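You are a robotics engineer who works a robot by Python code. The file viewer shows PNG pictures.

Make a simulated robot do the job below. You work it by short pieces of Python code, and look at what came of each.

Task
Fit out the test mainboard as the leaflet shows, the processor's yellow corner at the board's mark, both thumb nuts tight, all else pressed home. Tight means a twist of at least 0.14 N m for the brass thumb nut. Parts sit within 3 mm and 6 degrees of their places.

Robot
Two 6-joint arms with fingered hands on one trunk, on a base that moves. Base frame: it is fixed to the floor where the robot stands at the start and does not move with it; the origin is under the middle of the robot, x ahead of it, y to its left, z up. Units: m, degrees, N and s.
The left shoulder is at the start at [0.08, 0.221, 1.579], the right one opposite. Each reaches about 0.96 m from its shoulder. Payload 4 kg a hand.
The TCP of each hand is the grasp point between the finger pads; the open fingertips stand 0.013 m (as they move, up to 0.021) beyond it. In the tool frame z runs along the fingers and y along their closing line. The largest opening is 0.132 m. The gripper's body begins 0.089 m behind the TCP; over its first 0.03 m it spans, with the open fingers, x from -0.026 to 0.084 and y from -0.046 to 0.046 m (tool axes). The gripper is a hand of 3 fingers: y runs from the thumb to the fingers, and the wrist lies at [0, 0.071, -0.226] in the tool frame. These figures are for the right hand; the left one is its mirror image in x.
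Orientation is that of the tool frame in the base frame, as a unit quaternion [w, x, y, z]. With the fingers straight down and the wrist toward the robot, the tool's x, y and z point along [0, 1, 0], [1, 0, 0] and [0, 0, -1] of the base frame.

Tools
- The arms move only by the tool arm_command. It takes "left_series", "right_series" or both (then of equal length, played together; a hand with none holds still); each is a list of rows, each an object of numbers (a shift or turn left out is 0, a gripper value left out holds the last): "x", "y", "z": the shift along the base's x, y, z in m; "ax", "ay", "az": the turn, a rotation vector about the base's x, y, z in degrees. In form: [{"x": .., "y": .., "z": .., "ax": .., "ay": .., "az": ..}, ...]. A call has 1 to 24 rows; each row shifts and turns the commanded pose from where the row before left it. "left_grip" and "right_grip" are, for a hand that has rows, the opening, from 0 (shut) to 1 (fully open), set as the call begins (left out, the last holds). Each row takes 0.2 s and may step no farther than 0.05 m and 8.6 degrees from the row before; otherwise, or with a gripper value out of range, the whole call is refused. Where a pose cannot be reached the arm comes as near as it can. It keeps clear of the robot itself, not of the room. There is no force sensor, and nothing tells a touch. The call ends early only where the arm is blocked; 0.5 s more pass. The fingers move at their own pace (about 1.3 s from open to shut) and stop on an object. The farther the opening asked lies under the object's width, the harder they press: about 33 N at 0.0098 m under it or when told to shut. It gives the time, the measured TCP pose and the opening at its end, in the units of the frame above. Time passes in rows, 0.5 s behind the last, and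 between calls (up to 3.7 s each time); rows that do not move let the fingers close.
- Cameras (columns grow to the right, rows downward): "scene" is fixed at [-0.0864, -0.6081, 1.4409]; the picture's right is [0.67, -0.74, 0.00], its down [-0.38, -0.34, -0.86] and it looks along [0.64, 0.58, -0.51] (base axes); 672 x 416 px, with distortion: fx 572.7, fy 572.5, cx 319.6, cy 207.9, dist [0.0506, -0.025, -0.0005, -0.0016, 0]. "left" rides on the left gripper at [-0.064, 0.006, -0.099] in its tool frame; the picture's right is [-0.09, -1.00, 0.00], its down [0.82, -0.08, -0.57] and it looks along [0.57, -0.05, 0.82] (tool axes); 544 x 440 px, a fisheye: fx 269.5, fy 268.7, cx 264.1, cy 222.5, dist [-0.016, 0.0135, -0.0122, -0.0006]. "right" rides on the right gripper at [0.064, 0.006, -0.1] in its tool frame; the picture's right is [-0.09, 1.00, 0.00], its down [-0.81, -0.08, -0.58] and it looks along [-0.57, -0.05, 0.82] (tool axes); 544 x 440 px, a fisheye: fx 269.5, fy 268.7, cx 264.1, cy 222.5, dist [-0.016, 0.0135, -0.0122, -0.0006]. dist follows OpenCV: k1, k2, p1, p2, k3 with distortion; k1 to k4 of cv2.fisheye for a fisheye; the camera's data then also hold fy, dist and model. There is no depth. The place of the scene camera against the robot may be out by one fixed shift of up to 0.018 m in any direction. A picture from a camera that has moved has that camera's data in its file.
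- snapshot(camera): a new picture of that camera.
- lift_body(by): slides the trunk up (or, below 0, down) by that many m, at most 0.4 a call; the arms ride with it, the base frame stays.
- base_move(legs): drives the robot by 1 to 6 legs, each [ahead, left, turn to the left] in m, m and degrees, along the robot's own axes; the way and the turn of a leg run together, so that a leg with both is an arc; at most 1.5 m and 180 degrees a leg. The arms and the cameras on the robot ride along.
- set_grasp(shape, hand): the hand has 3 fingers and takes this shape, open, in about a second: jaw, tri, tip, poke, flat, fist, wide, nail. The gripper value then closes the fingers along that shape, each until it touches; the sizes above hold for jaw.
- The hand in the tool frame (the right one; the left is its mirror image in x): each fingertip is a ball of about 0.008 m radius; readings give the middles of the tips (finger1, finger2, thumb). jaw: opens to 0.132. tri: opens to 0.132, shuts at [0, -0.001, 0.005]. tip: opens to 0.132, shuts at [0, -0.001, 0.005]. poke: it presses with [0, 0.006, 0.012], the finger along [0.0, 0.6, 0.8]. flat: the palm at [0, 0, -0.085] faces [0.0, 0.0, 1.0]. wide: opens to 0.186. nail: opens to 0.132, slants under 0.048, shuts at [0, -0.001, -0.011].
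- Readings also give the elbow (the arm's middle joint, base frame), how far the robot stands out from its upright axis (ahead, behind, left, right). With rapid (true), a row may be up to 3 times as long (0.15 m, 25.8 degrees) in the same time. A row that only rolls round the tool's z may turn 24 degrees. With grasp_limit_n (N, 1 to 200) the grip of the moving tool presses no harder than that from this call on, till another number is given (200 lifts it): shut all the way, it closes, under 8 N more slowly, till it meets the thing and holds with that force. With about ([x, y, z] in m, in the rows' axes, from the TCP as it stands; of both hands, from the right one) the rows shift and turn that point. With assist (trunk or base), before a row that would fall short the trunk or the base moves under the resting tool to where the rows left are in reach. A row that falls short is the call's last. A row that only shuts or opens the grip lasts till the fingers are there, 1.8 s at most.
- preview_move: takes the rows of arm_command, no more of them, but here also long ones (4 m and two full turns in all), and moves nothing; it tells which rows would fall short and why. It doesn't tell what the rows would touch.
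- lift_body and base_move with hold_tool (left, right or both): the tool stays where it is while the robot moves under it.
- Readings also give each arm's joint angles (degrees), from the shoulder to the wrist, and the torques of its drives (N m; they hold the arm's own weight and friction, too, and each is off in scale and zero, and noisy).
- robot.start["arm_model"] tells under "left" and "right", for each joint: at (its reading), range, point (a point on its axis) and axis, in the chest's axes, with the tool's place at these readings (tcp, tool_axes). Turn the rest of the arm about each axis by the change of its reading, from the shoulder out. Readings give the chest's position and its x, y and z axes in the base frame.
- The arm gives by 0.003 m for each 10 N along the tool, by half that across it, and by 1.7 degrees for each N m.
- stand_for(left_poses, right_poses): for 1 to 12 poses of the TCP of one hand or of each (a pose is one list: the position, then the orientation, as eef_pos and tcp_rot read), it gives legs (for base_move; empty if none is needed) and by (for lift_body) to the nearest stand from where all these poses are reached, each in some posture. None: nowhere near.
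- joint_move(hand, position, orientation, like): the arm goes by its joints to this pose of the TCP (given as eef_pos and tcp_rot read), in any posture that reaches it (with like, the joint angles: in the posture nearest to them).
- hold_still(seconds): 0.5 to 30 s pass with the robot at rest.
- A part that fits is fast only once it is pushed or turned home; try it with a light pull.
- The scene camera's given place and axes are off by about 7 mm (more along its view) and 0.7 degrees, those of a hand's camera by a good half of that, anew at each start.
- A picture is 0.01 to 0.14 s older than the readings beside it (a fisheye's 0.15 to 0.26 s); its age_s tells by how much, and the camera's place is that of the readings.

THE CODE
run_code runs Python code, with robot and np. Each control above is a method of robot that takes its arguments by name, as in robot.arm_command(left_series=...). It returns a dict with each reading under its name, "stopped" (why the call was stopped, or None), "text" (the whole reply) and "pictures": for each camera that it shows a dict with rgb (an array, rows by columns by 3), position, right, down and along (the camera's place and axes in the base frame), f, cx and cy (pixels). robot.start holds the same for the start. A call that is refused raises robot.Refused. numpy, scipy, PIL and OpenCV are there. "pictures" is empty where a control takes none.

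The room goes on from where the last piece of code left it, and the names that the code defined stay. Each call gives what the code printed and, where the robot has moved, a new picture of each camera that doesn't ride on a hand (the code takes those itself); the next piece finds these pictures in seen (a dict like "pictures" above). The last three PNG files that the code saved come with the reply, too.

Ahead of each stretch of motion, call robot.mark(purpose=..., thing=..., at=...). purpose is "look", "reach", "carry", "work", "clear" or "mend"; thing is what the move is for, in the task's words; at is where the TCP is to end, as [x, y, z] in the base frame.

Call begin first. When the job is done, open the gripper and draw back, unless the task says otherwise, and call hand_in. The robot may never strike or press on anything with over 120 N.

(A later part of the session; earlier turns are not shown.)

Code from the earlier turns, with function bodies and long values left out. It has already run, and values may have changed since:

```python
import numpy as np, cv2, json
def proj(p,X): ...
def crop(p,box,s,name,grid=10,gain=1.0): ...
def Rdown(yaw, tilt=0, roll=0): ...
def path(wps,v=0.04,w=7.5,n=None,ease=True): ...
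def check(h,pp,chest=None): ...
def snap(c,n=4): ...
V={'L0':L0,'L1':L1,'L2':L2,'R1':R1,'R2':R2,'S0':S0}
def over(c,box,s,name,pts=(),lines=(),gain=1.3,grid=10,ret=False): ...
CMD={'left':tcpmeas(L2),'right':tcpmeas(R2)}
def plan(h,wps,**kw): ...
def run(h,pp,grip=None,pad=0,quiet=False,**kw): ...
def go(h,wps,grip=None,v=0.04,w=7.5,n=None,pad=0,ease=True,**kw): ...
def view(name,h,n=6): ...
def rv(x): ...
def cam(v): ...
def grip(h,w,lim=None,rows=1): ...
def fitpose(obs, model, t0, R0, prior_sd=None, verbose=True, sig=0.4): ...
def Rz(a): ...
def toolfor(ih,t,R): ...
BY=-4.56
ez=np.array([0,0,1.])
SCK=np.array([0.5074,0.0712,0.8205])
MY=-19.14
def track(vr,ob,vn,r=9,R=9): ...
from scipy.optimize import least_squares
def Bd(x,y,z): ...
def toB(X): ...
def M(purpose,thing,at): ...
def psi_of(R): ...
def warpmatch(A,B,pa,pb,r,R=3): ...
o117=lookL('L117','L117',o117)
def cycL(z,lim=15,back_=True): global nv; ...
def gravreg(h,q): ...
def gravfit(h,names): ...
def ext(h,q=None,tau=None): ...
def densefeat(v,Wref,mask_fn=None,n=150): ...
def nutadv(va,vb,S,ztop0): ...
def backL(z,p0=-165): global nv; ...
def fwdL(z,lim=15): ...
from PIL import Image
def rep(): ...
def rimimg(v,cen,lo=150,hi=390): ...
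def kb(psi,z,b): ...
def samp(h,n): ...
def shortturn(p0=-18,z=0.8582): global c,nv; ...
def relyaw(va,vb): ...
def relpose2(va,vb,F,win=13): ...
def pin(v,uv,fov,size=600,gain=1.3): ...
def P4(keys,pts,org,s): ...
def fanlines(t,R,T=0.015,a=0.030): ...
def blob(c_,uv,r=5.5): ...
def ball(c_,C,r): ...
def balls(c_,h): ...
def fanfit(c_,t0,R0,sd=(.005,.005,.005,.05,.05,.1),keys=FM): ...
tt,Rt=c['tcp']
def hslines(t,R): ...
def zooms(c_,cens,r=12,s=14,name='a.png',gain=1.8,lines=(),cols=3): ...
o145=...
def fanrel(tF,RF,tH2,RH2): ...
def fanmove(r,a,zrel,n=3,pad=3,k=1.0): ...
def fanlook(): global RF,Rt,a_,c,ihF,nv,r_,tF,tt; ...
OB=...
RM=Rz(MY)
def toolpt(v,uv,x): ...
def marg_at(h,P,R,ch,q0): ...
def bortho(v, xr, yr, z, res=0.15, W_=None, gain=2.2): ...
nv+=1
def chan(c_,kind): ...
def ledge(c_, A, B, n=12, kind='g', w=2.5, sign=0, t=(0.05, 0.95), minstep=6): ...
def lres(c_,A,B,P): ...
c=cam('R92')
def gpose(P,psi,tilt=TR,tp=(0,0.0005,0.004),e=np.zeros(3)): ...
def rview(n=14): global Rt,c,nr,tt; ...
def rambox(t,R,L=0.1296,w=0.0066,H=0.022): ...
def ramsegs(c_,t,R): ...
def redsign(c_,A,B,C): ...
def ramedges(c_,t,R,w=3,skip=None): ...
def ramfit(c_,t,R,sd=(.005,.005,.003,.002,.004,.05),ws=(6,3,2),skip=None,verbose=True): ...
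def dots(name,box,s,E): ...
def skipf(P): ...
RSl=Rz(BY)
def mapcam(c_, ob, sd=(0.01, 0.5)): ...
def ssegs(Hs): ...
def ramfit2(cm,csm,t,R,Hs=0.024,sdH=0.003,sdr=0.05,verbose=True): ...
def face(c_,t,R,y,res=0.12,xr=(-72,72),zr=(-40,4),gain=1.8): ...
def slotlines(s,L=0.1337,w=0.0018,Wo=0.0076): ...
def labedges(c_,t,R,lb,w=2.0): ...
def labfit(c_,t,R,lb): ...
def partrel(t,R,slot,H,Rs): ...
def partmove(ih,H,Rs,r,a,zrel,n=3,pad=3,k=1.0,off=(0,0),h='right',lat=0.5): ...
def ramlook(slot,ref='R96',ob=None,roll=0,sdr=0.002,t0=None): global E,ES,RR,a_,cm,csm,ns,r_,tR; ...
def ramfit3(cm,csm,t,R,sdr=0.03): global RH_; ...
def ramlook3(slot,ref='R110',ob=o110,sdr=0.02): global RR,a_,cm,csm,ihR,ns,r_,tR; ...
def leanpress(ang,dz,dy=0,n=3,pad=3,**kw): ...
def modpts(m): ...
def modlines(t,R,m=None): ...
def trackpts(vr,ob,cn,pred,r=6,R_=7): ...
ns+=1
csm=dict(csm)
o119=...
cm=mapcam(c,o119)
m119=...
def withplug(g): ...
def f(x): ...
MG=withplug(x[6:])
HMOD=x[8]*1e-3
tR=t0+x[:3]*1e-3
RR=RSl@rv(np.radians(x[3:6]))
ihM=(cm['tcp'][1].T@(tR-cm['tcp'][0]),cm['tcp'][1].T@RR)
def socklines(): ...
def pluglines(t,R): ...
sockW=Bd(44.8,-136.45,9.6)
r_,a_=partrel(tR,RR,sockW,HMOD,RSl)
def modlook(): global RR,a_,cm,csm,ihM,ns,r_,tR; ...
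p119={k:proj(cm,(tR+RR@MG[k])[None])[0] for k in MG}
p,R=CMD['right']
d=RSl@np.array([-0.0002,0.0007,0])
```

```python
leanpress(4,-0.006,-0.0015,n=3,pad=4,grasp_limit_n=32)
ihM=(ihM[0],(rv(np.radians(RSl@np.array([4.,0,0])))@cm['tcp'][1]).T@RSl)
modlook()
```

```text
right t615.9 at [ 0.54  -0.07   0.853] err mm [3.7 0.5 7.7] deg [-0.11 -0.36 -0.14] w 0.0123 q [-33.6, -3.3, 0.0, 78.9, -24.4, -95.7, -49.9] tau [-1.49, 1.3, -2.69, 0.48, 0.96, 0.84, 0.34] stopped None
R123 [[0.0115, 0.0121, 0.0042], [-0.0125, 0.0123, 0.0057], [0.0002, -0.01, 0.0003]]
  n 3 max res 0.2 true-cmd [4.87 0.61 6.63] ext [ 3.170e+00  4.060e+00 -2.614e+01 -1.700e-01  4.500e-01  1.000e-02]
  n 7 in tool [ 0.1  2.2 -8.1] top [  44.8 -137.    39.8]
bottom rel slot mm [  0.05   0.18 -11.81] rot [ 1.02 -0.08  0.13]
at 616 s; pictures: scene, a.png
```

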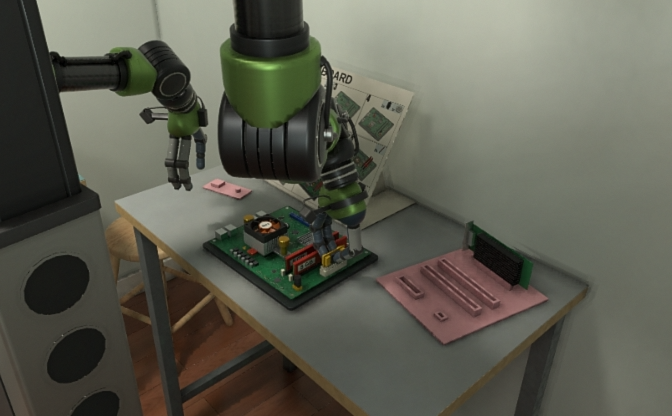

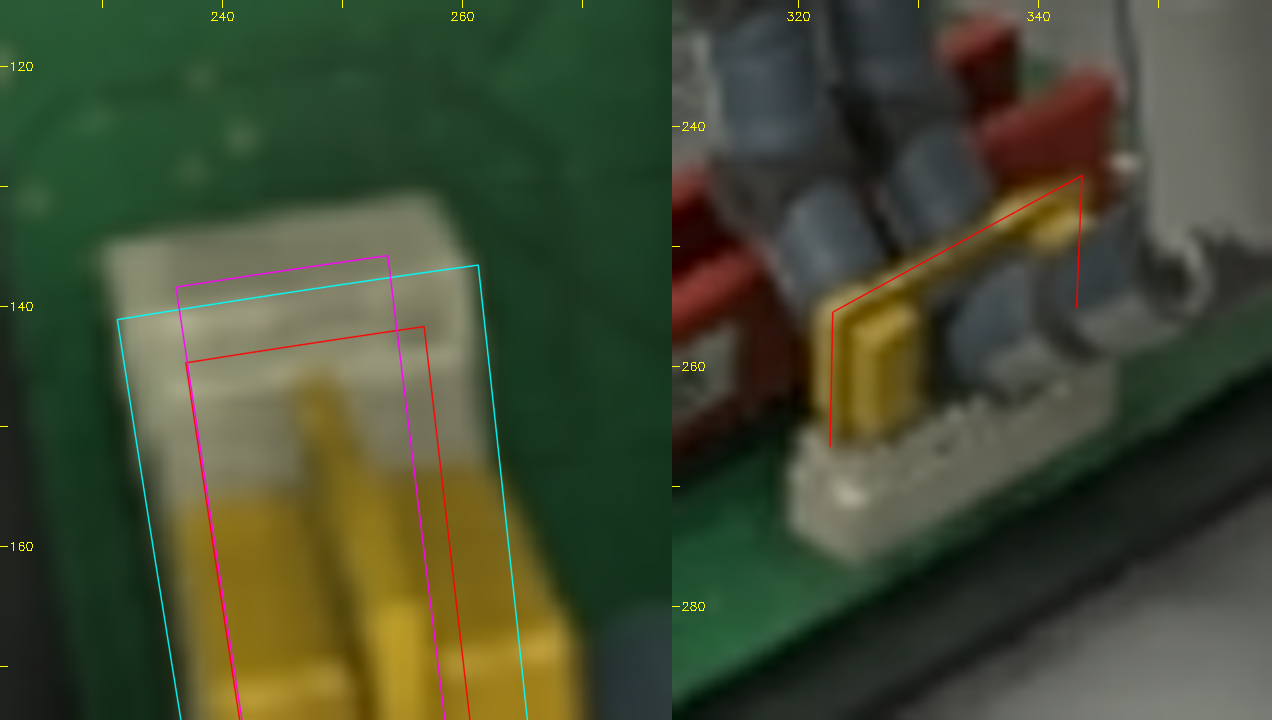

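```python
leanpress(0,-0.003,-0.001,n=2,pad=2,grasp_limit_n=36)
modlook()
leanpress(0,0.0135,0.0015,n=3,pad=3,grasp_limit_n=12)
modlook()
```

```text
right t616.9 at [ 0.5413 -0.0708  0.8507] err mm [5.1 0.7 8.4] deg [ 0.12 -0.37 -0.14] w 0.0131 q [-33.5, -3.3, 0.0, 78.9, -24.4, -95.4, -49.9] tau [-1.07, 0.62, -2.44, -0.69, 0.85, 0.87, 0.39] stopped None
R124 [[0.0115, 0.0121, 0.0042], [-0.0117, 0.0122, 0.0037], [0.0002, -0.01, 0.0003]]
  n 3 max res 0.1 true-cmd [4.91 1.43 8.6 ] ext [ 4.17e+00  3.38e+00 -2.97e+01 -1.90e-01  5.50e-01 -1.00e-02]
  n 7 in tool [-0.2  2.5 -8.7] top [  45.  -137.    39.3]
bottom rel slot mm [ -0.1    0.73 -12.23] rot [1.76 0.38 0.51]
right t618.3 at [ 0.5409 -0.07    0.8537] err mm [ 4.6  0.  -2.1] deg [-0.1  -0.02 -0.  ] w 0.0096 q [-33.7, -3.6, 0.0, 79.7, -24.4, -96.4, -50.1] tau [-0.73, 4.9, -2.31, 7.34, 0.04, -1.03, 0.16] stopped None
R125 [[0.0118, 0.012, 0.005], [-0.012, 0.0114, 0.0047], [0.0, -0.0108, 0.0027]]
  n 3 max res 0.2 true-cmd [ 4.73  0.07 -1.78] ext [-1.71 -0.49  1.83  0.01  0.25 -0.11]
  n 8 in tool [ 0.1  2.  -6.4] top [  44.7 -136.9   40.1]
bottom rel slot mm [ -0.72   0.11 -11.43] rot [ 0.83  0.79 -0.09]
at 618 s; pictures: scene, a.png
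```

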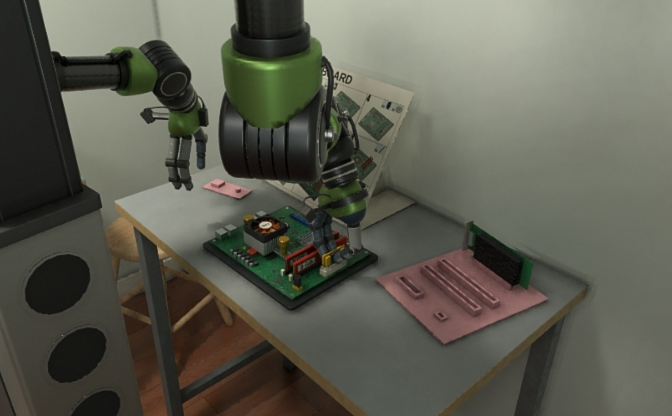

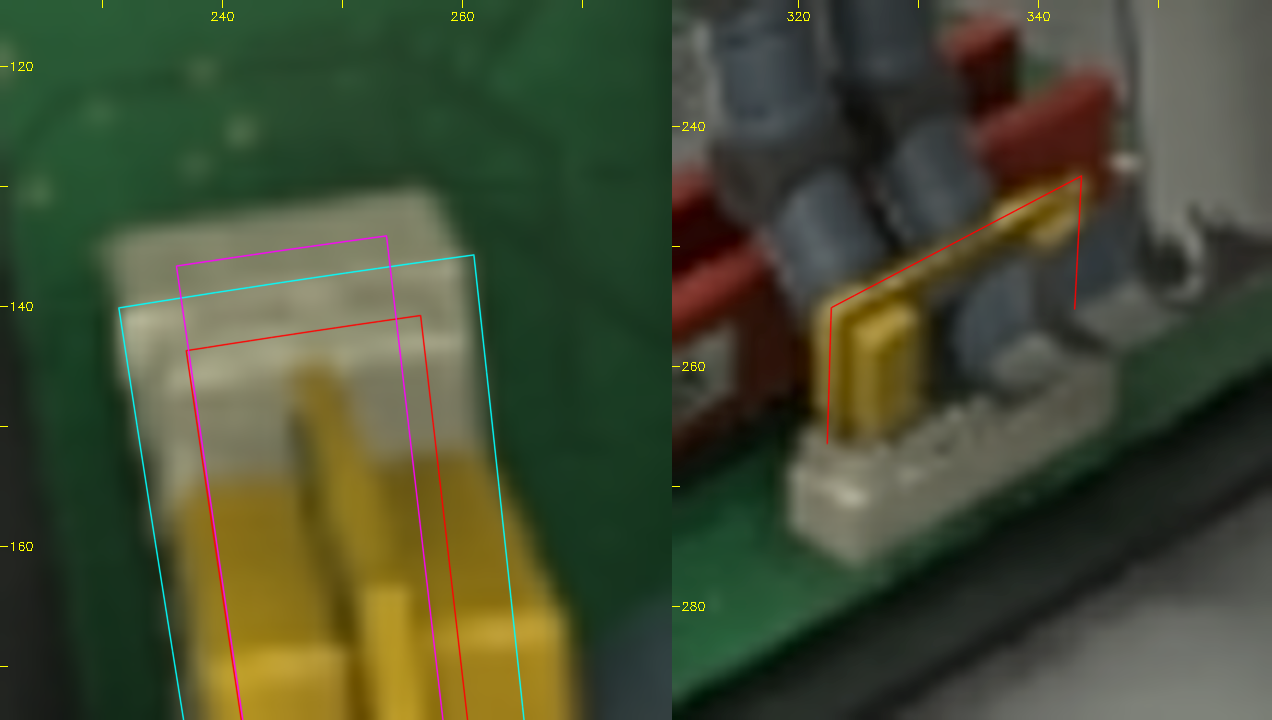

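```python
g=lambda s_:V[s_]['rgb'].astype(np.float32).mean(2)
for i in range(ns-5,ns):
    print(i,end=' ');uv,cc=warpmatch(g('S%d'%(ns-1)),g('S%d'%i),np.array([325.5,260.5]),np.array([325.5,260.5-(1.5 if i==ns-4 else 4.5 if i==ns-5 else 0)]),(4,6));print((uv-[325.5,260.5]).round(2),round(cc,3))
def bortho2(v,xr,yr,z,res=0.12,gain=1.8,cm_=None):
    # board frame, mm; up = +x (far), right = -y
    c_=cam(v) if cm_ is None else cm_;xs=np.arange(xr[1],xr[0],-res);ys=np.arange(yr[1],yr[0],-res);Y,X=np.meshgrid(ys,xs)
    P=SCK+(np.c_[X.ravel(),Y.ravel(),np.full(X.size,z)]*1e-3)@Rz(BY).T
    m=proj(c_,P).reshape(*X.shape,2).astype(np.float32);im=cv2.remap(c_['rgb'],m[...,0],m[...,1],cv2.INTER_CUBIC)
    im=np.ascontiguousarray((255*(im/255.)**(1/gain)).clip(0,255).astype(np.uint8))
    for y in range(int(np.ceil(yr[0]/10))*10,int(yr[1]),10): u=int(round((yr[1]-y)/res));cv2.line(im,(u,0),(u,8),(255,255,0),1);cv2.putText(im,str(y),(u-10,20),0,.38,(255,255,0),1)
    for x in range(int(np.ceil(xr[0]/10))*10,int(xr[1]),10): u=int(round((xr[1]-x)/res));cv2.line(im,(0,u),(8,u),(255,255,0),1);cv2.putText(im,str(x),(10,u+4),0,.38,(255,255,0),1)
    cv2.putText(im,v,(60,40),0,.6,(0,255,255),1);return im
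Image.fromarray(np.vstack([bortho2('L145',(98,128),(-48,95),4.5,cm_=mapcam(cam('L145'),o145)),bortho2('L137',(98,128),(-48,95),4.5),bortho2('L47',(98,128),(-48,95),4.5),bortho2('L117',(98,128),(-48,95),4.5,cm_=mapcam(cam('L117'),o117))])).save('a.png')
crop(cam('R105'),(330,20,500,300),4,'b.png',gain=1.8)
crop(cam('S%d'%(ns-1)),(455,212,545,298),12,'c.png',gain=1.7)
```

```text
84 [-0.1 -4.3] 0.729
85 [-0.22 -2.04] 0.908
86 [-0.07  0.02] 0.963
87 [-0.08  0.04] 0.941
88 [0. 0.] 1.0
at 618 s; pictures: a.png, b.png, c.png
```

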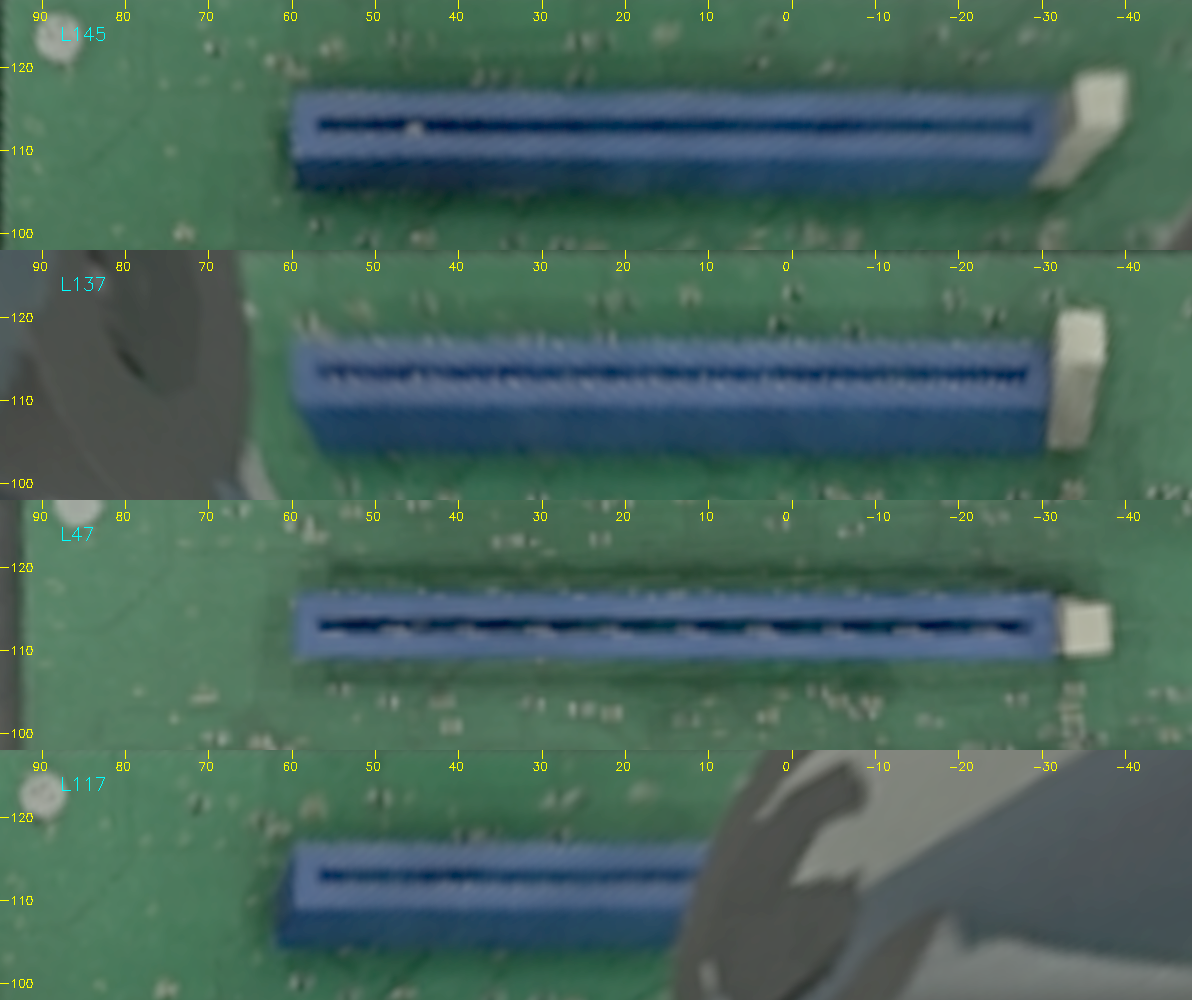

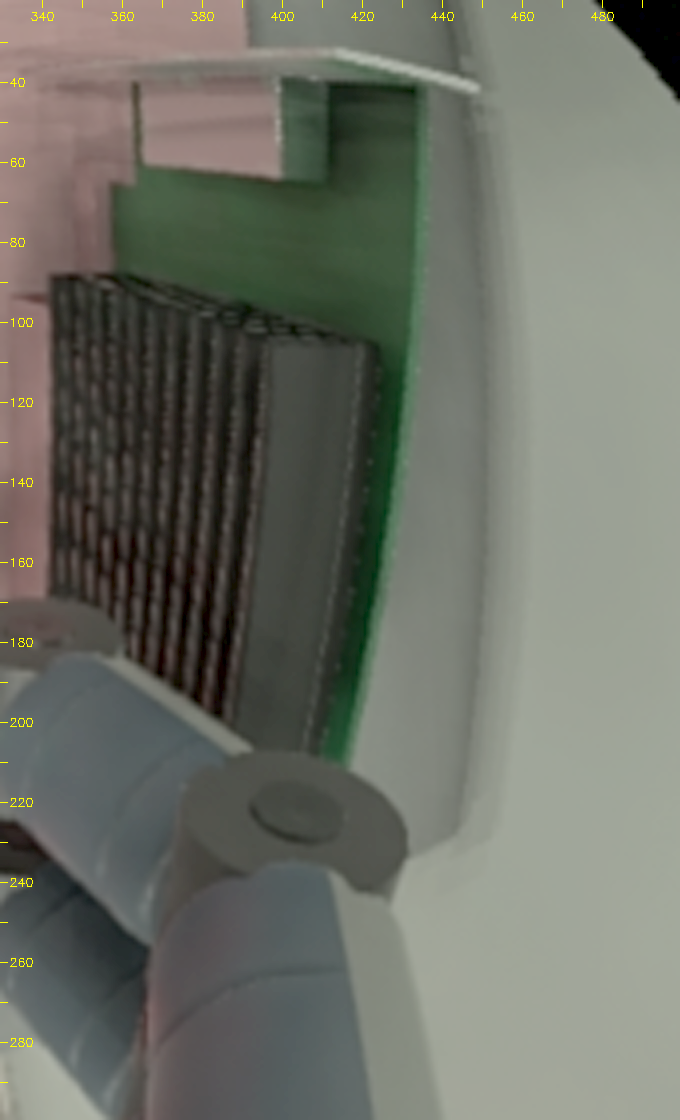

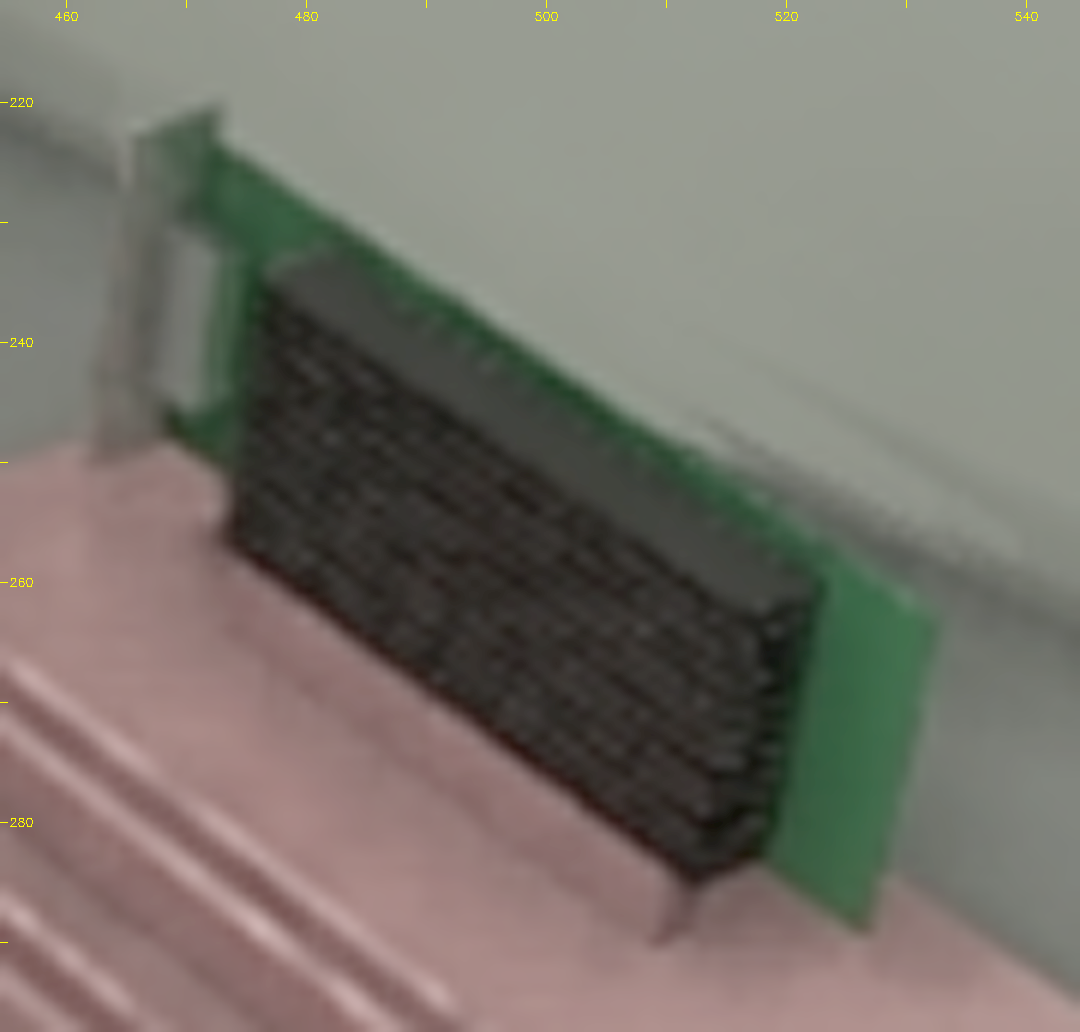

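```python
p,R=CMD['right']
M('clear','power module',p+ez*0.03)
dy=RSl@np.array([0,-0.001,0])
run('right',[(p,R),(p+dy-ez*0.0005,R),(p+dy+ez*0.008,R),(p+dy*3+ez*0.03,Rz(4)@R)],grip=0.015)
pcg=RM@np.array([0.7865,-0.0235,0.861]);eC=np.array([0.004,-0.0005,-0.001])
hv=gpose(pcg+ez*0.032,160.8,tilt=5,tp=(0,0.0015,0.004),e=eC)
wp=[(np.array([0.60,-0.14,0.915]),Rdown(115,6)),(np.array([0.70,-0.255,0.915]),Rdown(150,5)),hv]
pp=plan('right',wp,v=0.04,w=8.3);ms=check('right',pp);print(len(pp),ms);assert min(ms[0])>=2
M('reach','graphics card',pcg)
run('right',pp,grip=0.036,pad=3,grasp_limit_n=200)
v=rview(20)
crop(c,(130,0,400,340),3,'a.png',gain=1.6)
```

```text
right t620.0 at [ 0.5384 -0.0751  0.8849] err mm [ 2.3 -2.1 -0.9] deg [-0.21  0.13  0.03] w 0.013 q [-33.6, -5.8, 0.0, 87.3, -26.1, -99.6, -56.4] tau [-0.41, 5.84, -2.11, 8.22, -0.28, -0.21, 0.39] stopped None
11 ([15, 17, 21, 26, 32, 40, 47, 41, 28, 15, 9], array([   6.,    9.,    0.,   73.,  -10.,  -48., -162.]))
right t623.4 at [ 0.7359 -0.28    0.8955] err mm [ 2.8  0.2 -2.4] deg [-0.04 -0.06 -0.11] w 0.037 q [5.7, 8.7, 0.0, 72.3, -10.6, -47.2, -161.6] tau [-1.23, 8.62, -2.47, 9.4, -0.08, 0.53, 0.43] stopped None
R126 [[0.012, 0.0258, 0.0051], [-0.0115, 0.025, 0.0051], [0.0003, -0.0273, 0.004]]
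at 623 s; pictures: scene, a.png
```

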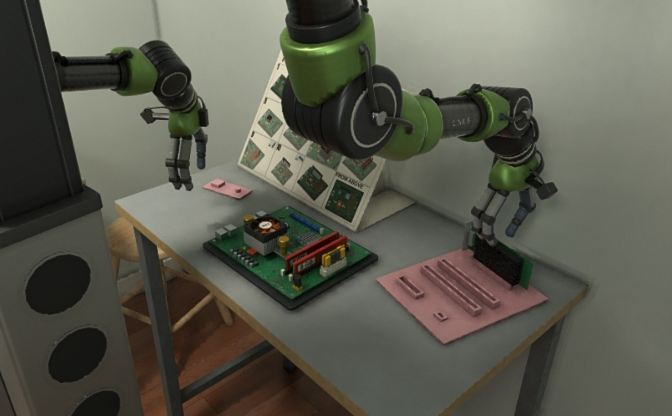

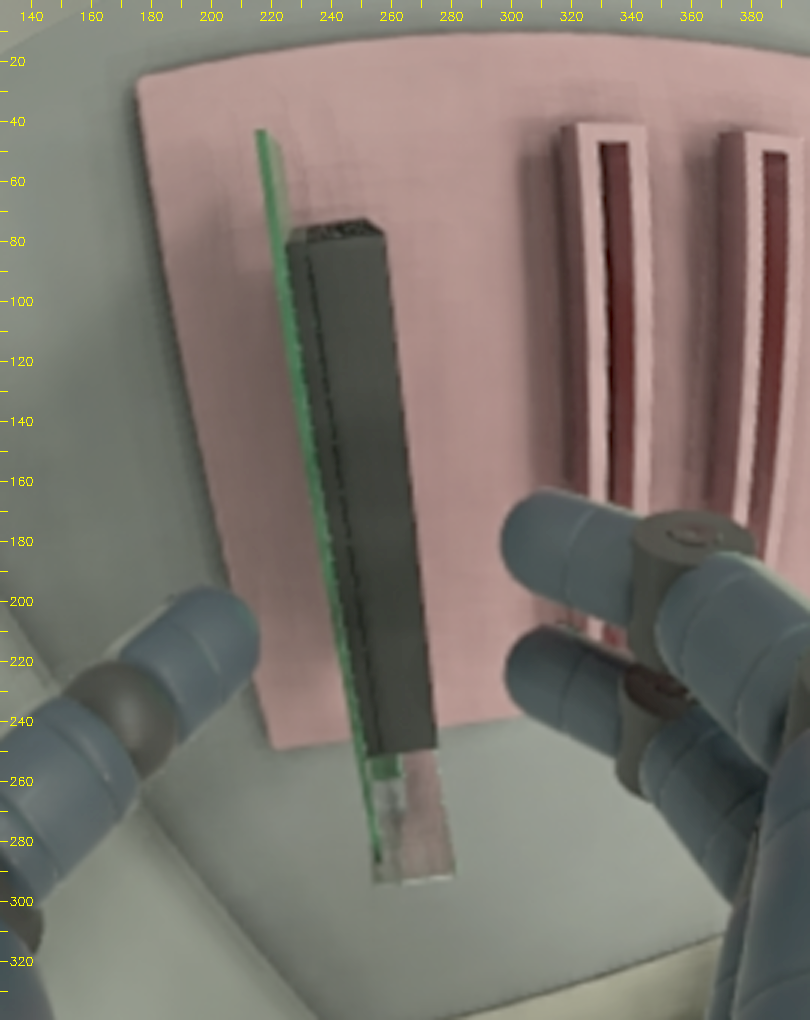

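```python
a=over(c,(205,30,275,100),9,'a.png',gain=1.8);b=over(c,(230,235,300,305),9,'a.png',gain=1.8);Image.fromarray(np.hstack([a,b])).save('a.png')
crop(cam('R92'),(85,135,165,225),9,'b.png',gain=2.0)
crop(cam('R106'),(345,15,485,125),8,'c.png',gain=1.8)
```

```text
at 623 s; pictures: a.png, b.png, c.png
```

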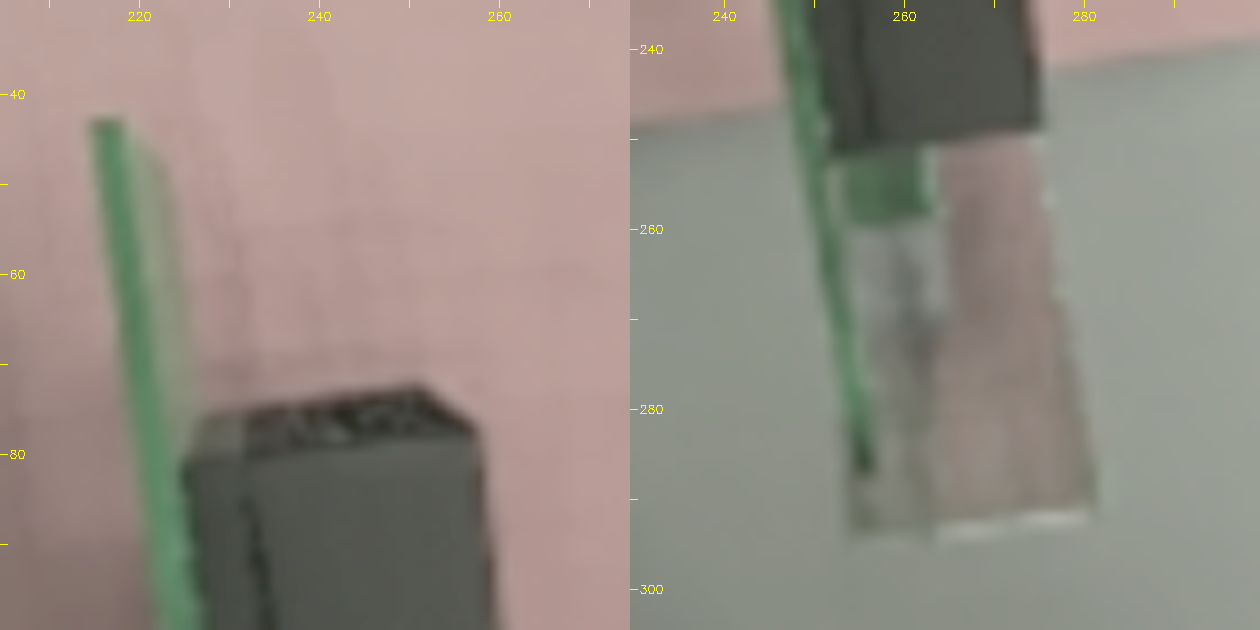

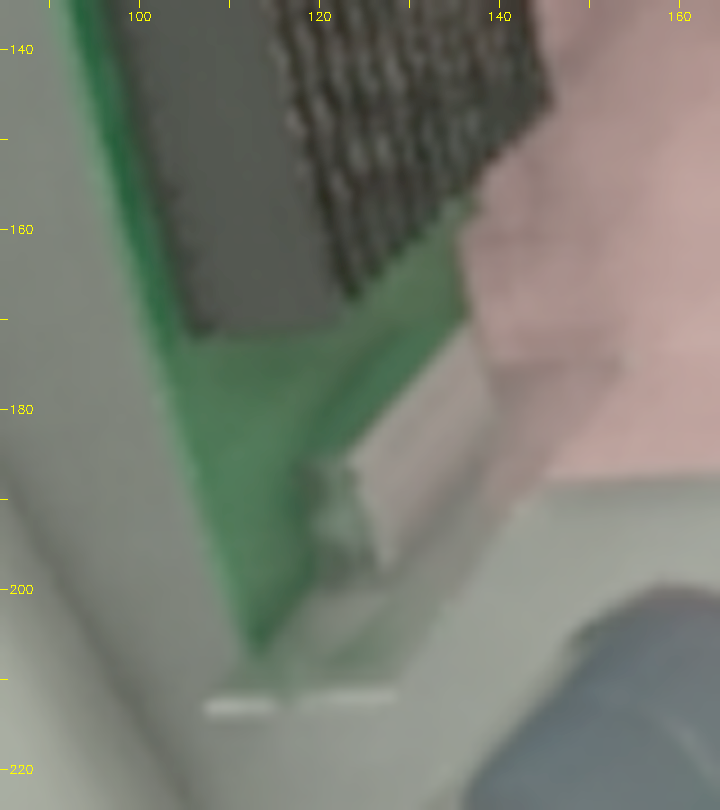

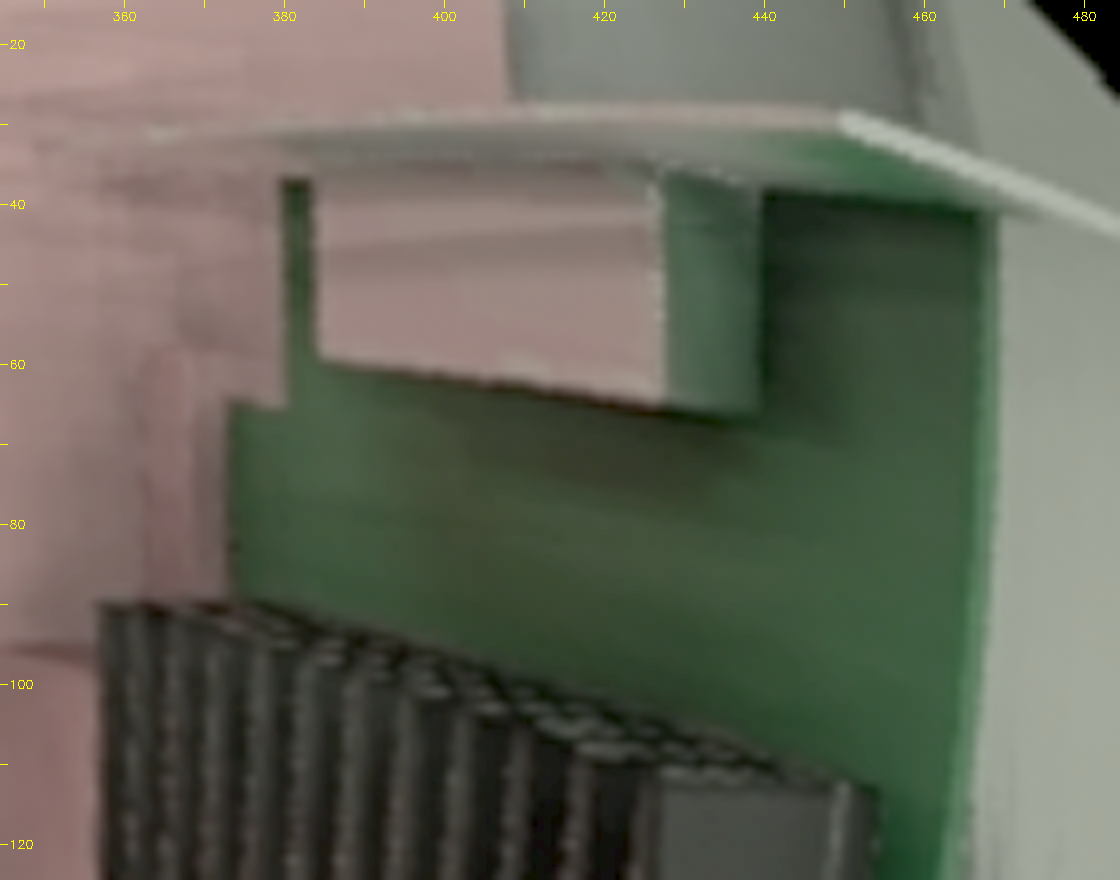

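```python
def cardpts(m):
    Hp,x0,x1,h0,h1,wk,Lb,yb0,yb1,hb,xt=m
    d=dict(cRt=(0,0,0),cRb=(0,0.3,-Hp),kRp=(x0,0.8,-h0),kRf=(x0,wk,-h0),kLp=(x1,0.8,-h0),kLf=(x1,wk,-h0),kRb=(x0,wk,-h1),kLb=(x1,wk,-h1),cLt=(Lb,0,0),cLb=(Lb,0.8,-Hp),bB=(Lb+.5,yb0,hb),bF=(Lb+.5,yb1,hb),tL=(xt,0.8,-Hp))
    return {k:np.array(v)*1e-3 for k,v in d.items()}
CO={'R126':{**P4(['cRt','kRp','kRf','kRb'],[(106,119),(183,460),(481,432),(424,382)],(205,30),9),**P4(['kLp','kLf','cLt','bB','bF'],[(201,158),(414,131),(234,476),(220,540),(468,518)],(230,235),9)},
'R92':{**P4(['kLp','kLf','kLb','cLt','bB','bF'],[(190,338),(345,325),(555,108),(257,655),(205,710),(395,693)],(85,135),9),**P4(['cRt','cRb','kRp','kRf','kRb'],[(90,100),(331,122),(127,238),(236,199),(427,211)],(60,0),6)},
'R106':P4(['cLt','bF','cLb','tL','kLb','kLf','kLp'],[(988,211),(838,120),(279,178),(287,407),(97,603),(655,782),(880,785)],(345,15),8),
'R3':{k:OB['R3'][k] for k in('cRt','cRb','kRp','kRf','kLp','kLf','kRb','kLb')},'R91':{k:OB['R91'][k] for k in('cRt','cRb','kRp','kRf','kLp','kLf','kRb','kLb')},
'S63':P4(['cRt','cRb','kRp','kRf','kLp','kLf','kRb','kLb','bB','bF'],[(938,620),(868,935),(828,577),(752,612),(340,243),(268,278),(695,888),(222,540),(220,103),(130,137)],(455,212),12)}
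c0_=RM@np.array([0.794,-0.0975,0.8745])
def f(x):
    m=cardpts(x[:11]);R_=Rz(MY+90+x[11])@rv(np.radians([x[12],x[13],0]));r=[]
    for i,v in enumerate(CO):
        t_=c0_+x[14:17]*1e-3+(0 if i==0 else x[14+3*i:17+3*i]*1e-3);r.append((proj(cam(v),[t_+R_@m[k] for k in CO[v]])-np.array(list(CO[v].values()))).ravel()/0.5)
    return np.r_[np.concatenate(r),x[17:]/np.tile([2.5,2.5,1.2],5),x[12:14]/2]
s=least_squares(f,np.r_[56.5,18,117,5.5,53,15,145,-2,16,3,132,np.zeros(21)],loss='soft_l1');xc=s.x;print(xc.round(2),np.sqrt(np.mean(s.fun**2)),np.sqrt(np.diag(np.linalg.inv(s.jac.T@s.jac)))[:17].round(2))
CP=cardpts(xc[:11]);tC=c0_+xc[14:17]*1e-3;RC=Rz(MY+90+xc[11])@rv(np.radians([xc[12],xc[13],0]));print(tC)
def cardlines(t,R,m=None):
    m=m or CP;L=[['cRb','cRt','cLt','cLb','cRb'],['kRp','kRf','kLf','kLp','kRp'],['kRf','kRb','kLb','kLf'],['bB','bF']];return [[t+R@m[k] for k in l] for l in L]
over(c,(190,25,310,305),4,'a.png',gain=1.5,lines=cardlines(tC,RC));
```

```text
[ 5.5330e+01  1.8020e+01  1.1690e+02  4.4000e+00  5.2980e+01  1.5780e+01  1.4482e+02 -1.8000e+00  1.6730e+01  5.8500e+00  1.2969e+02 -9.0000e-02 -4.8000e-01  1.4000e-01  1.9000e-01  1.0800e+00
 -2.5000e-01 -4.4700e+00 -3.5000e-01  2.2600e+00 -9.0000e-01 -6.2000e-01  3.7000e-01 -1.0000e-01 -1.5200e+00 -8.7000e-01  5.3000e-01 -5.3000e-01 -1.0300e+00  8.4000e-01 -1.9500e+00  3.0000e-01] 0.7842293356344927 [0.58 0.24 0.61 0.25 0.53 0.19 0.77 0.38 0.39 0.4  0.75 0.1  0.28 0.13 0.19 0.21 0.71]
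[ 0.71832603 -0.35136123  0.87425313]
at 623 s; pictures: a.png
```

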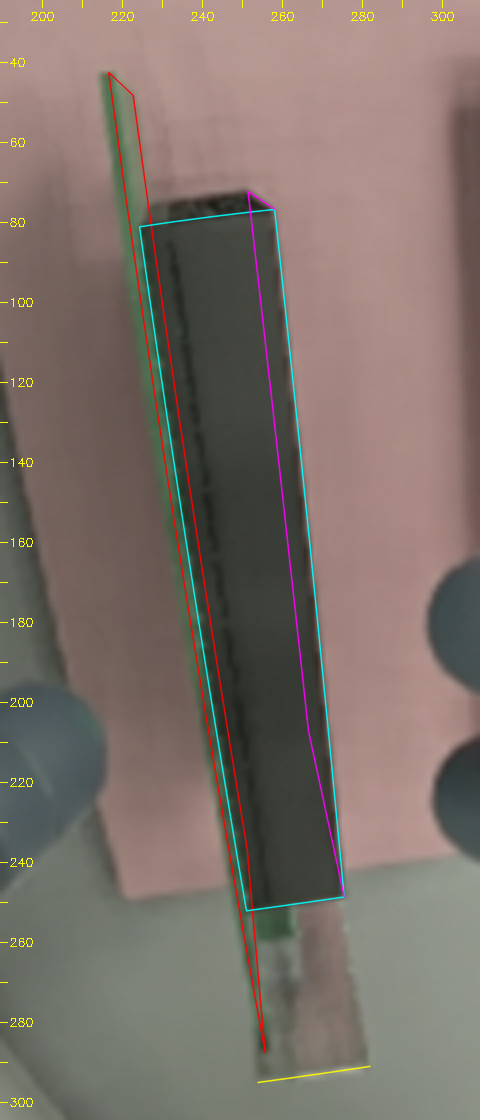

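```python
gp=tC+RC@np.array([0.081,0.0075,-0.0125]);TP=np.array([0,0.0008,0.004])
p,R=CMD['right'];d=gp-(tt+Rt@TP);print(d*1e3,psi_of(Rt))
M('reach','graphics card',gp)
go('right',[(p+np.r_[d[:2],d[2]*0.35],R),(p+d,R)],n=4,grip=0.030,pad=2)
rview();print('grip pt in tool',(Rt.T@(gp-tt)*1e3).round(1),ext('right')[0])
over(c,(170,25,340,335),3,'a.png',gain=1.5,lines=cardlines(tC,RC));
```

```text
[  3.14093921   7.04419367 -29.47729195] 160.65254696737233
right t624.7 at [ 0.7394 -0.2754  0.8683] err mm [ 3.2 -2.3 -0.1] deg [ 0.05  0.01 -0.11] w 0.0301 q [4.8, 10.9, 0.0, 64.5, -12.4, -41.8, -158.8] tau [-1.0, 8.98, -2.64, 8.52, -0.1, 0.65, 0.31] stopped None
R127 [[0.0119, 0.0232, 0.0048], [-0.0119, 0.0229, 0.0049], [0.0003, -0.025, 0.0033]]
grip pt in tool [-2.   2.1  6.1] [ 0.05 -0.13 -1.57 -0.03 -0.12  0.05]
at 625 s; pictures: scene, a.png
```

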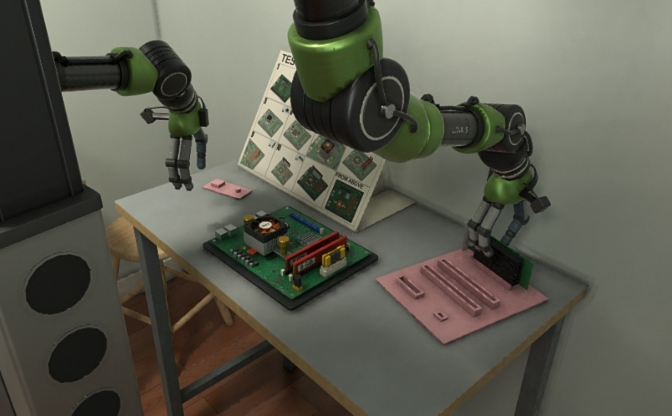

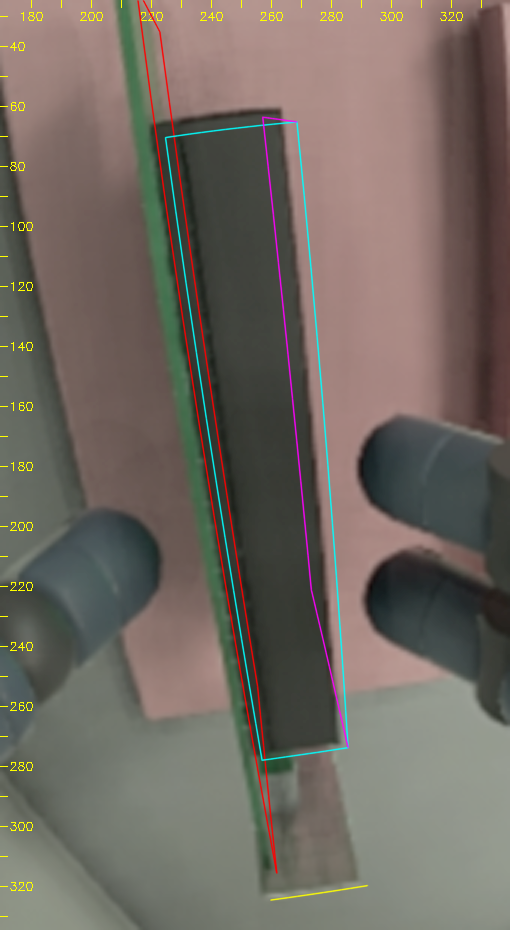

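```python
grip('right',0.0,lim=33,rows=3)
rview(20);print(ext('right')[0])
a=over(c,(200,15,280,85),8,'a.png',gain=1.9);b=over(c,(235,262,305,332),8,'a.png',gain=1.9);Image.fromarray(np.hstack([a,b])).save('a.png')
over(c,(170,15,340,335),3,'b.png',gain=1.5);
```

```text
right t626.3 w 0.0135 tips [[0.0116, 0.0146, 0.005], [-0.0116, 0.0137, 0.005], [0.0011, -0.0128, 0.0032]] at [0.7391, -0.2751, 0.8671] stopped None
R128 [[0.0116, 0.0146, 0.005], [-0.0116, 0.0137, 0.005], [0.0011, -0.0128, 0.0032]]
[-2.   -0.12  3.17 -0.01 -0.28  0.07]
at 626 s; pictures: scene, a.png, b.png
```

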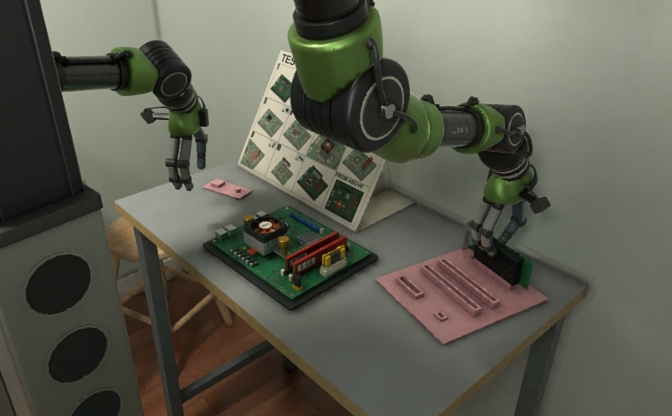

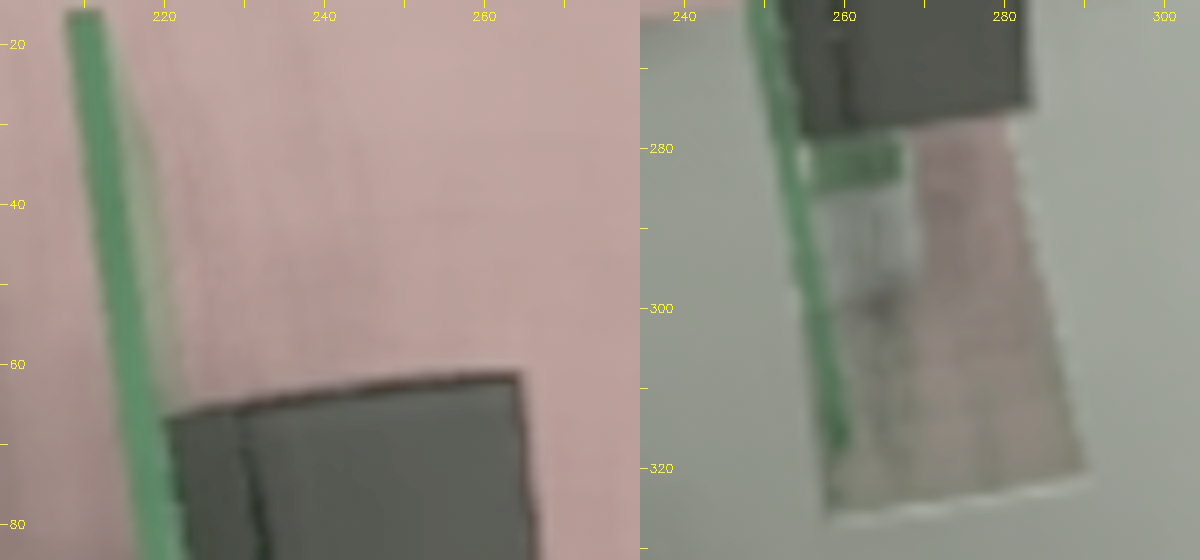

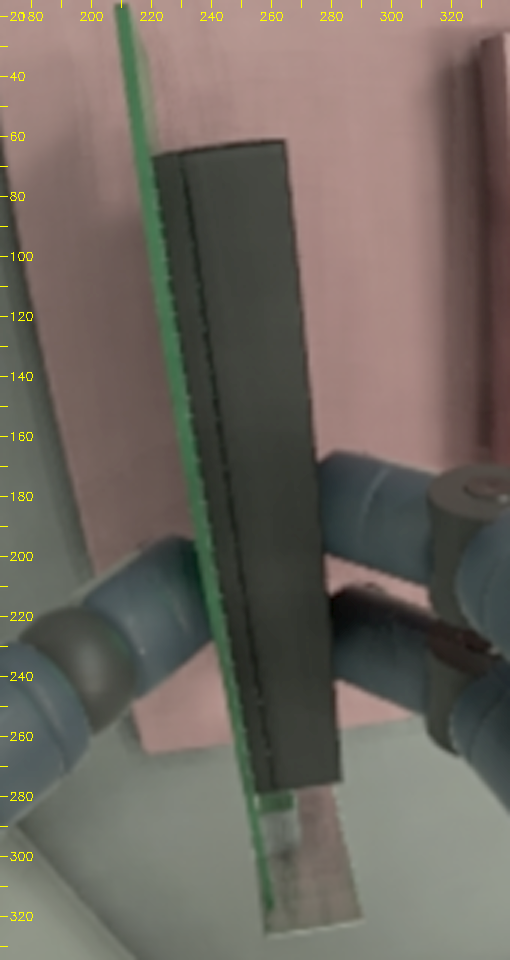

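```python
c128={**P4(['cRt','cRb','kRp','kRf'],[(83,11),(150,140),(166,417),(521,372)],(200,15),8),**P4(['kLp','kLf','cLt','bB','bF'],[(162,140),(393,108),(200,455),(184,522),(452,480)],(235,262),8)}
tC2,RC2=fitpose([(c,c128)],CP,tC,RC,prior_sd=[.004,.004,.003,.03,.03,.03])
HC=0.0685;TABX=0.087
def cardref(t,R): return t+R@np.array([TABX,0,0])
RCs=Rz(BY+90);slotC=Bd(113.0,14.1,4.5)
ihC=(Rt.T@(cardref(tC2,RC2)-tt),Rt.T@RC2);print(ihC[0]*1e3)
pH,RtH=toolfor(ihC,slotC+ez*(HC+0.011),RCs);eS=np.array([0.004,-0.001,-0.001]);hv=(pH-eS,RtH);print(pH,psi_of(RtH))
p,R=CMD['right']
M('carry','graphics card',pH-ez*0.018)
up=[(p,R),(p+ez*0.006,R),(p+ez*0.018,R)]
wp=[up[-1],(p+[-0.012,0.008,0.055],R),(np.array([0.655,-0.175,0.945]),Rz(5)@R),(np.array([0.618,-0.04,0.945]),Rz(11)@R),(hv[0]+[0,-0.018,0.035],RtH),(hv[0]+[0,-0.002,0.014],RtH),hv]
pp=up[:-1]+path(wp,v=0.035,w=8.3);ms=check('right',pp);print(len(pp),ms);assert min(ms[0])>=2
for a,b in pp:
    t_=a+eS+b@ihC[0];R_=b@ihC[1];print((toB(t_+R_@[-0.043,0,-HC])[0]).round(),(toB(t_+R_@[-0.087,0,-0.0555])[0]).round(),(t_+R_@[0.058,0,-0.0555]).round(3))
```

```text
t [ 0.7183 -0.3526  0.8757] ypr [ 7.081e+01 -2.000e-02 -1.200e+00] sd [0.1 0.1 0.7] [0.3  0.26 0.07] rms px 0.32
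[-6.42142662 -5.17162065 -9.4554668 ]
[0.61449165 0.07038447 0.89565592] 175.28370898665617
17 ([12, 12, 11, 11, 12, 14, 16, 19, 23, 27, 31, 35, 38, 41, 44, 48, 50], array([ -44.,    8.,    0.,   73.,  -28.,  -61., -122.]))
[ 258. -363.  -13.] [ 246. -406.    0.] [ 0.768 -0.216  0.821]
[ 258. -363.   -7.] [ 246. -406.    6.] [ 0.768 -0.216  0.827]
[ 258. -363.    5.] [ 246. -406.   18.] [ 0.768 -0.216  0.839]
[ 251. -359.   25.] [ 240. -402.   38.] [ 0.762 -0.211  0.859]
[ 236. -346.   45.] [ 225. -388.   58.] [ 0.747 -0.196  0.879]
[ 215. -322.   51.] [ 205. -364.   64.] [ 0.726 -0.17   0.885]
[ 194. -298.   57.] [ 186. -341.   70.] [ 0.704 -0.144  0.891]
[ 174. -274.   64.] [ 166. -317.   77.] [ 0.683 -0.117  0.897]
[ 163. -243.   64.] [ 156. -287.   77.] [ 0.672 -0.086  0.897]
[ 152. -212.   64.] [ 147. -256.   77.] [ 0.662 -0.053  0.897]
[ 142. -181.   64.] [ 138. -225.   77.] [ 0.652 -0.021  0.897]
[ 132. -150.   64.] [ 128. -194.   77.] [0.642 0.011 0.897]
[ 125. -118.   61.] [ 123. -162.   74.] [0.635 0.043 0.894]
[120. -86.  56.] [ 119. -130.   69.] [0.631 0.076 0.89 ]
[116. -54.  52.] [115. -98.  64.] [0.627 0.109 0.885]
[113. -31.  30.] [113. -75.  43.] [0.626 0.132 0.864]
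[113. -29.  16.] [113. -73.  28.] [0.626 0.134 0.849]
at 626 s; pictures: none, as the robot has not moved
```

```python
run('right',pp,pad=3)
v=rview(20);print(ext('right')[0])
crop(c,(0,0,544,440),2,'a.png',grid=20,gain=1.4)
s='S%d'%ns;ns+=1;V[s]=snap('scene',30);csm=dict(csm);csm['rgb']=V[s]['rgb'];crop(csm,(265,150,355,245),11,'b.png',gain=1.6)
view('L%d'%nv,'left',24);vl='L%d'%nv;nv+=1;crop(cam(vl),(215,280,335,390),9,'c.png',gain=1.7);print(vl)
```

```text
right t630.9 at [0.6156 0.07   0.8966] err mm [ 5.1 -1.4 -0.1] deg [-0.11  0.12  0.26] w 0.0136 q [-44.0, 8.5, 0.0, 72.8, -28.6, -60.8, -121.8] tau [-0.53, 9.64, -2.36, 9.2, -0.38, 0.42, 0.32] stopped None
R129 [[0.0116, 0.0146, 0.005], [-0.0116, 0.0137, 0.005], [0.0011, -0.0128, 0.0032]]
[ 0.81 -0.3   0.31  0.08  0.04  0.06]
L152
at 631 s; pictures: scene, a.png, b.png, c.png
```

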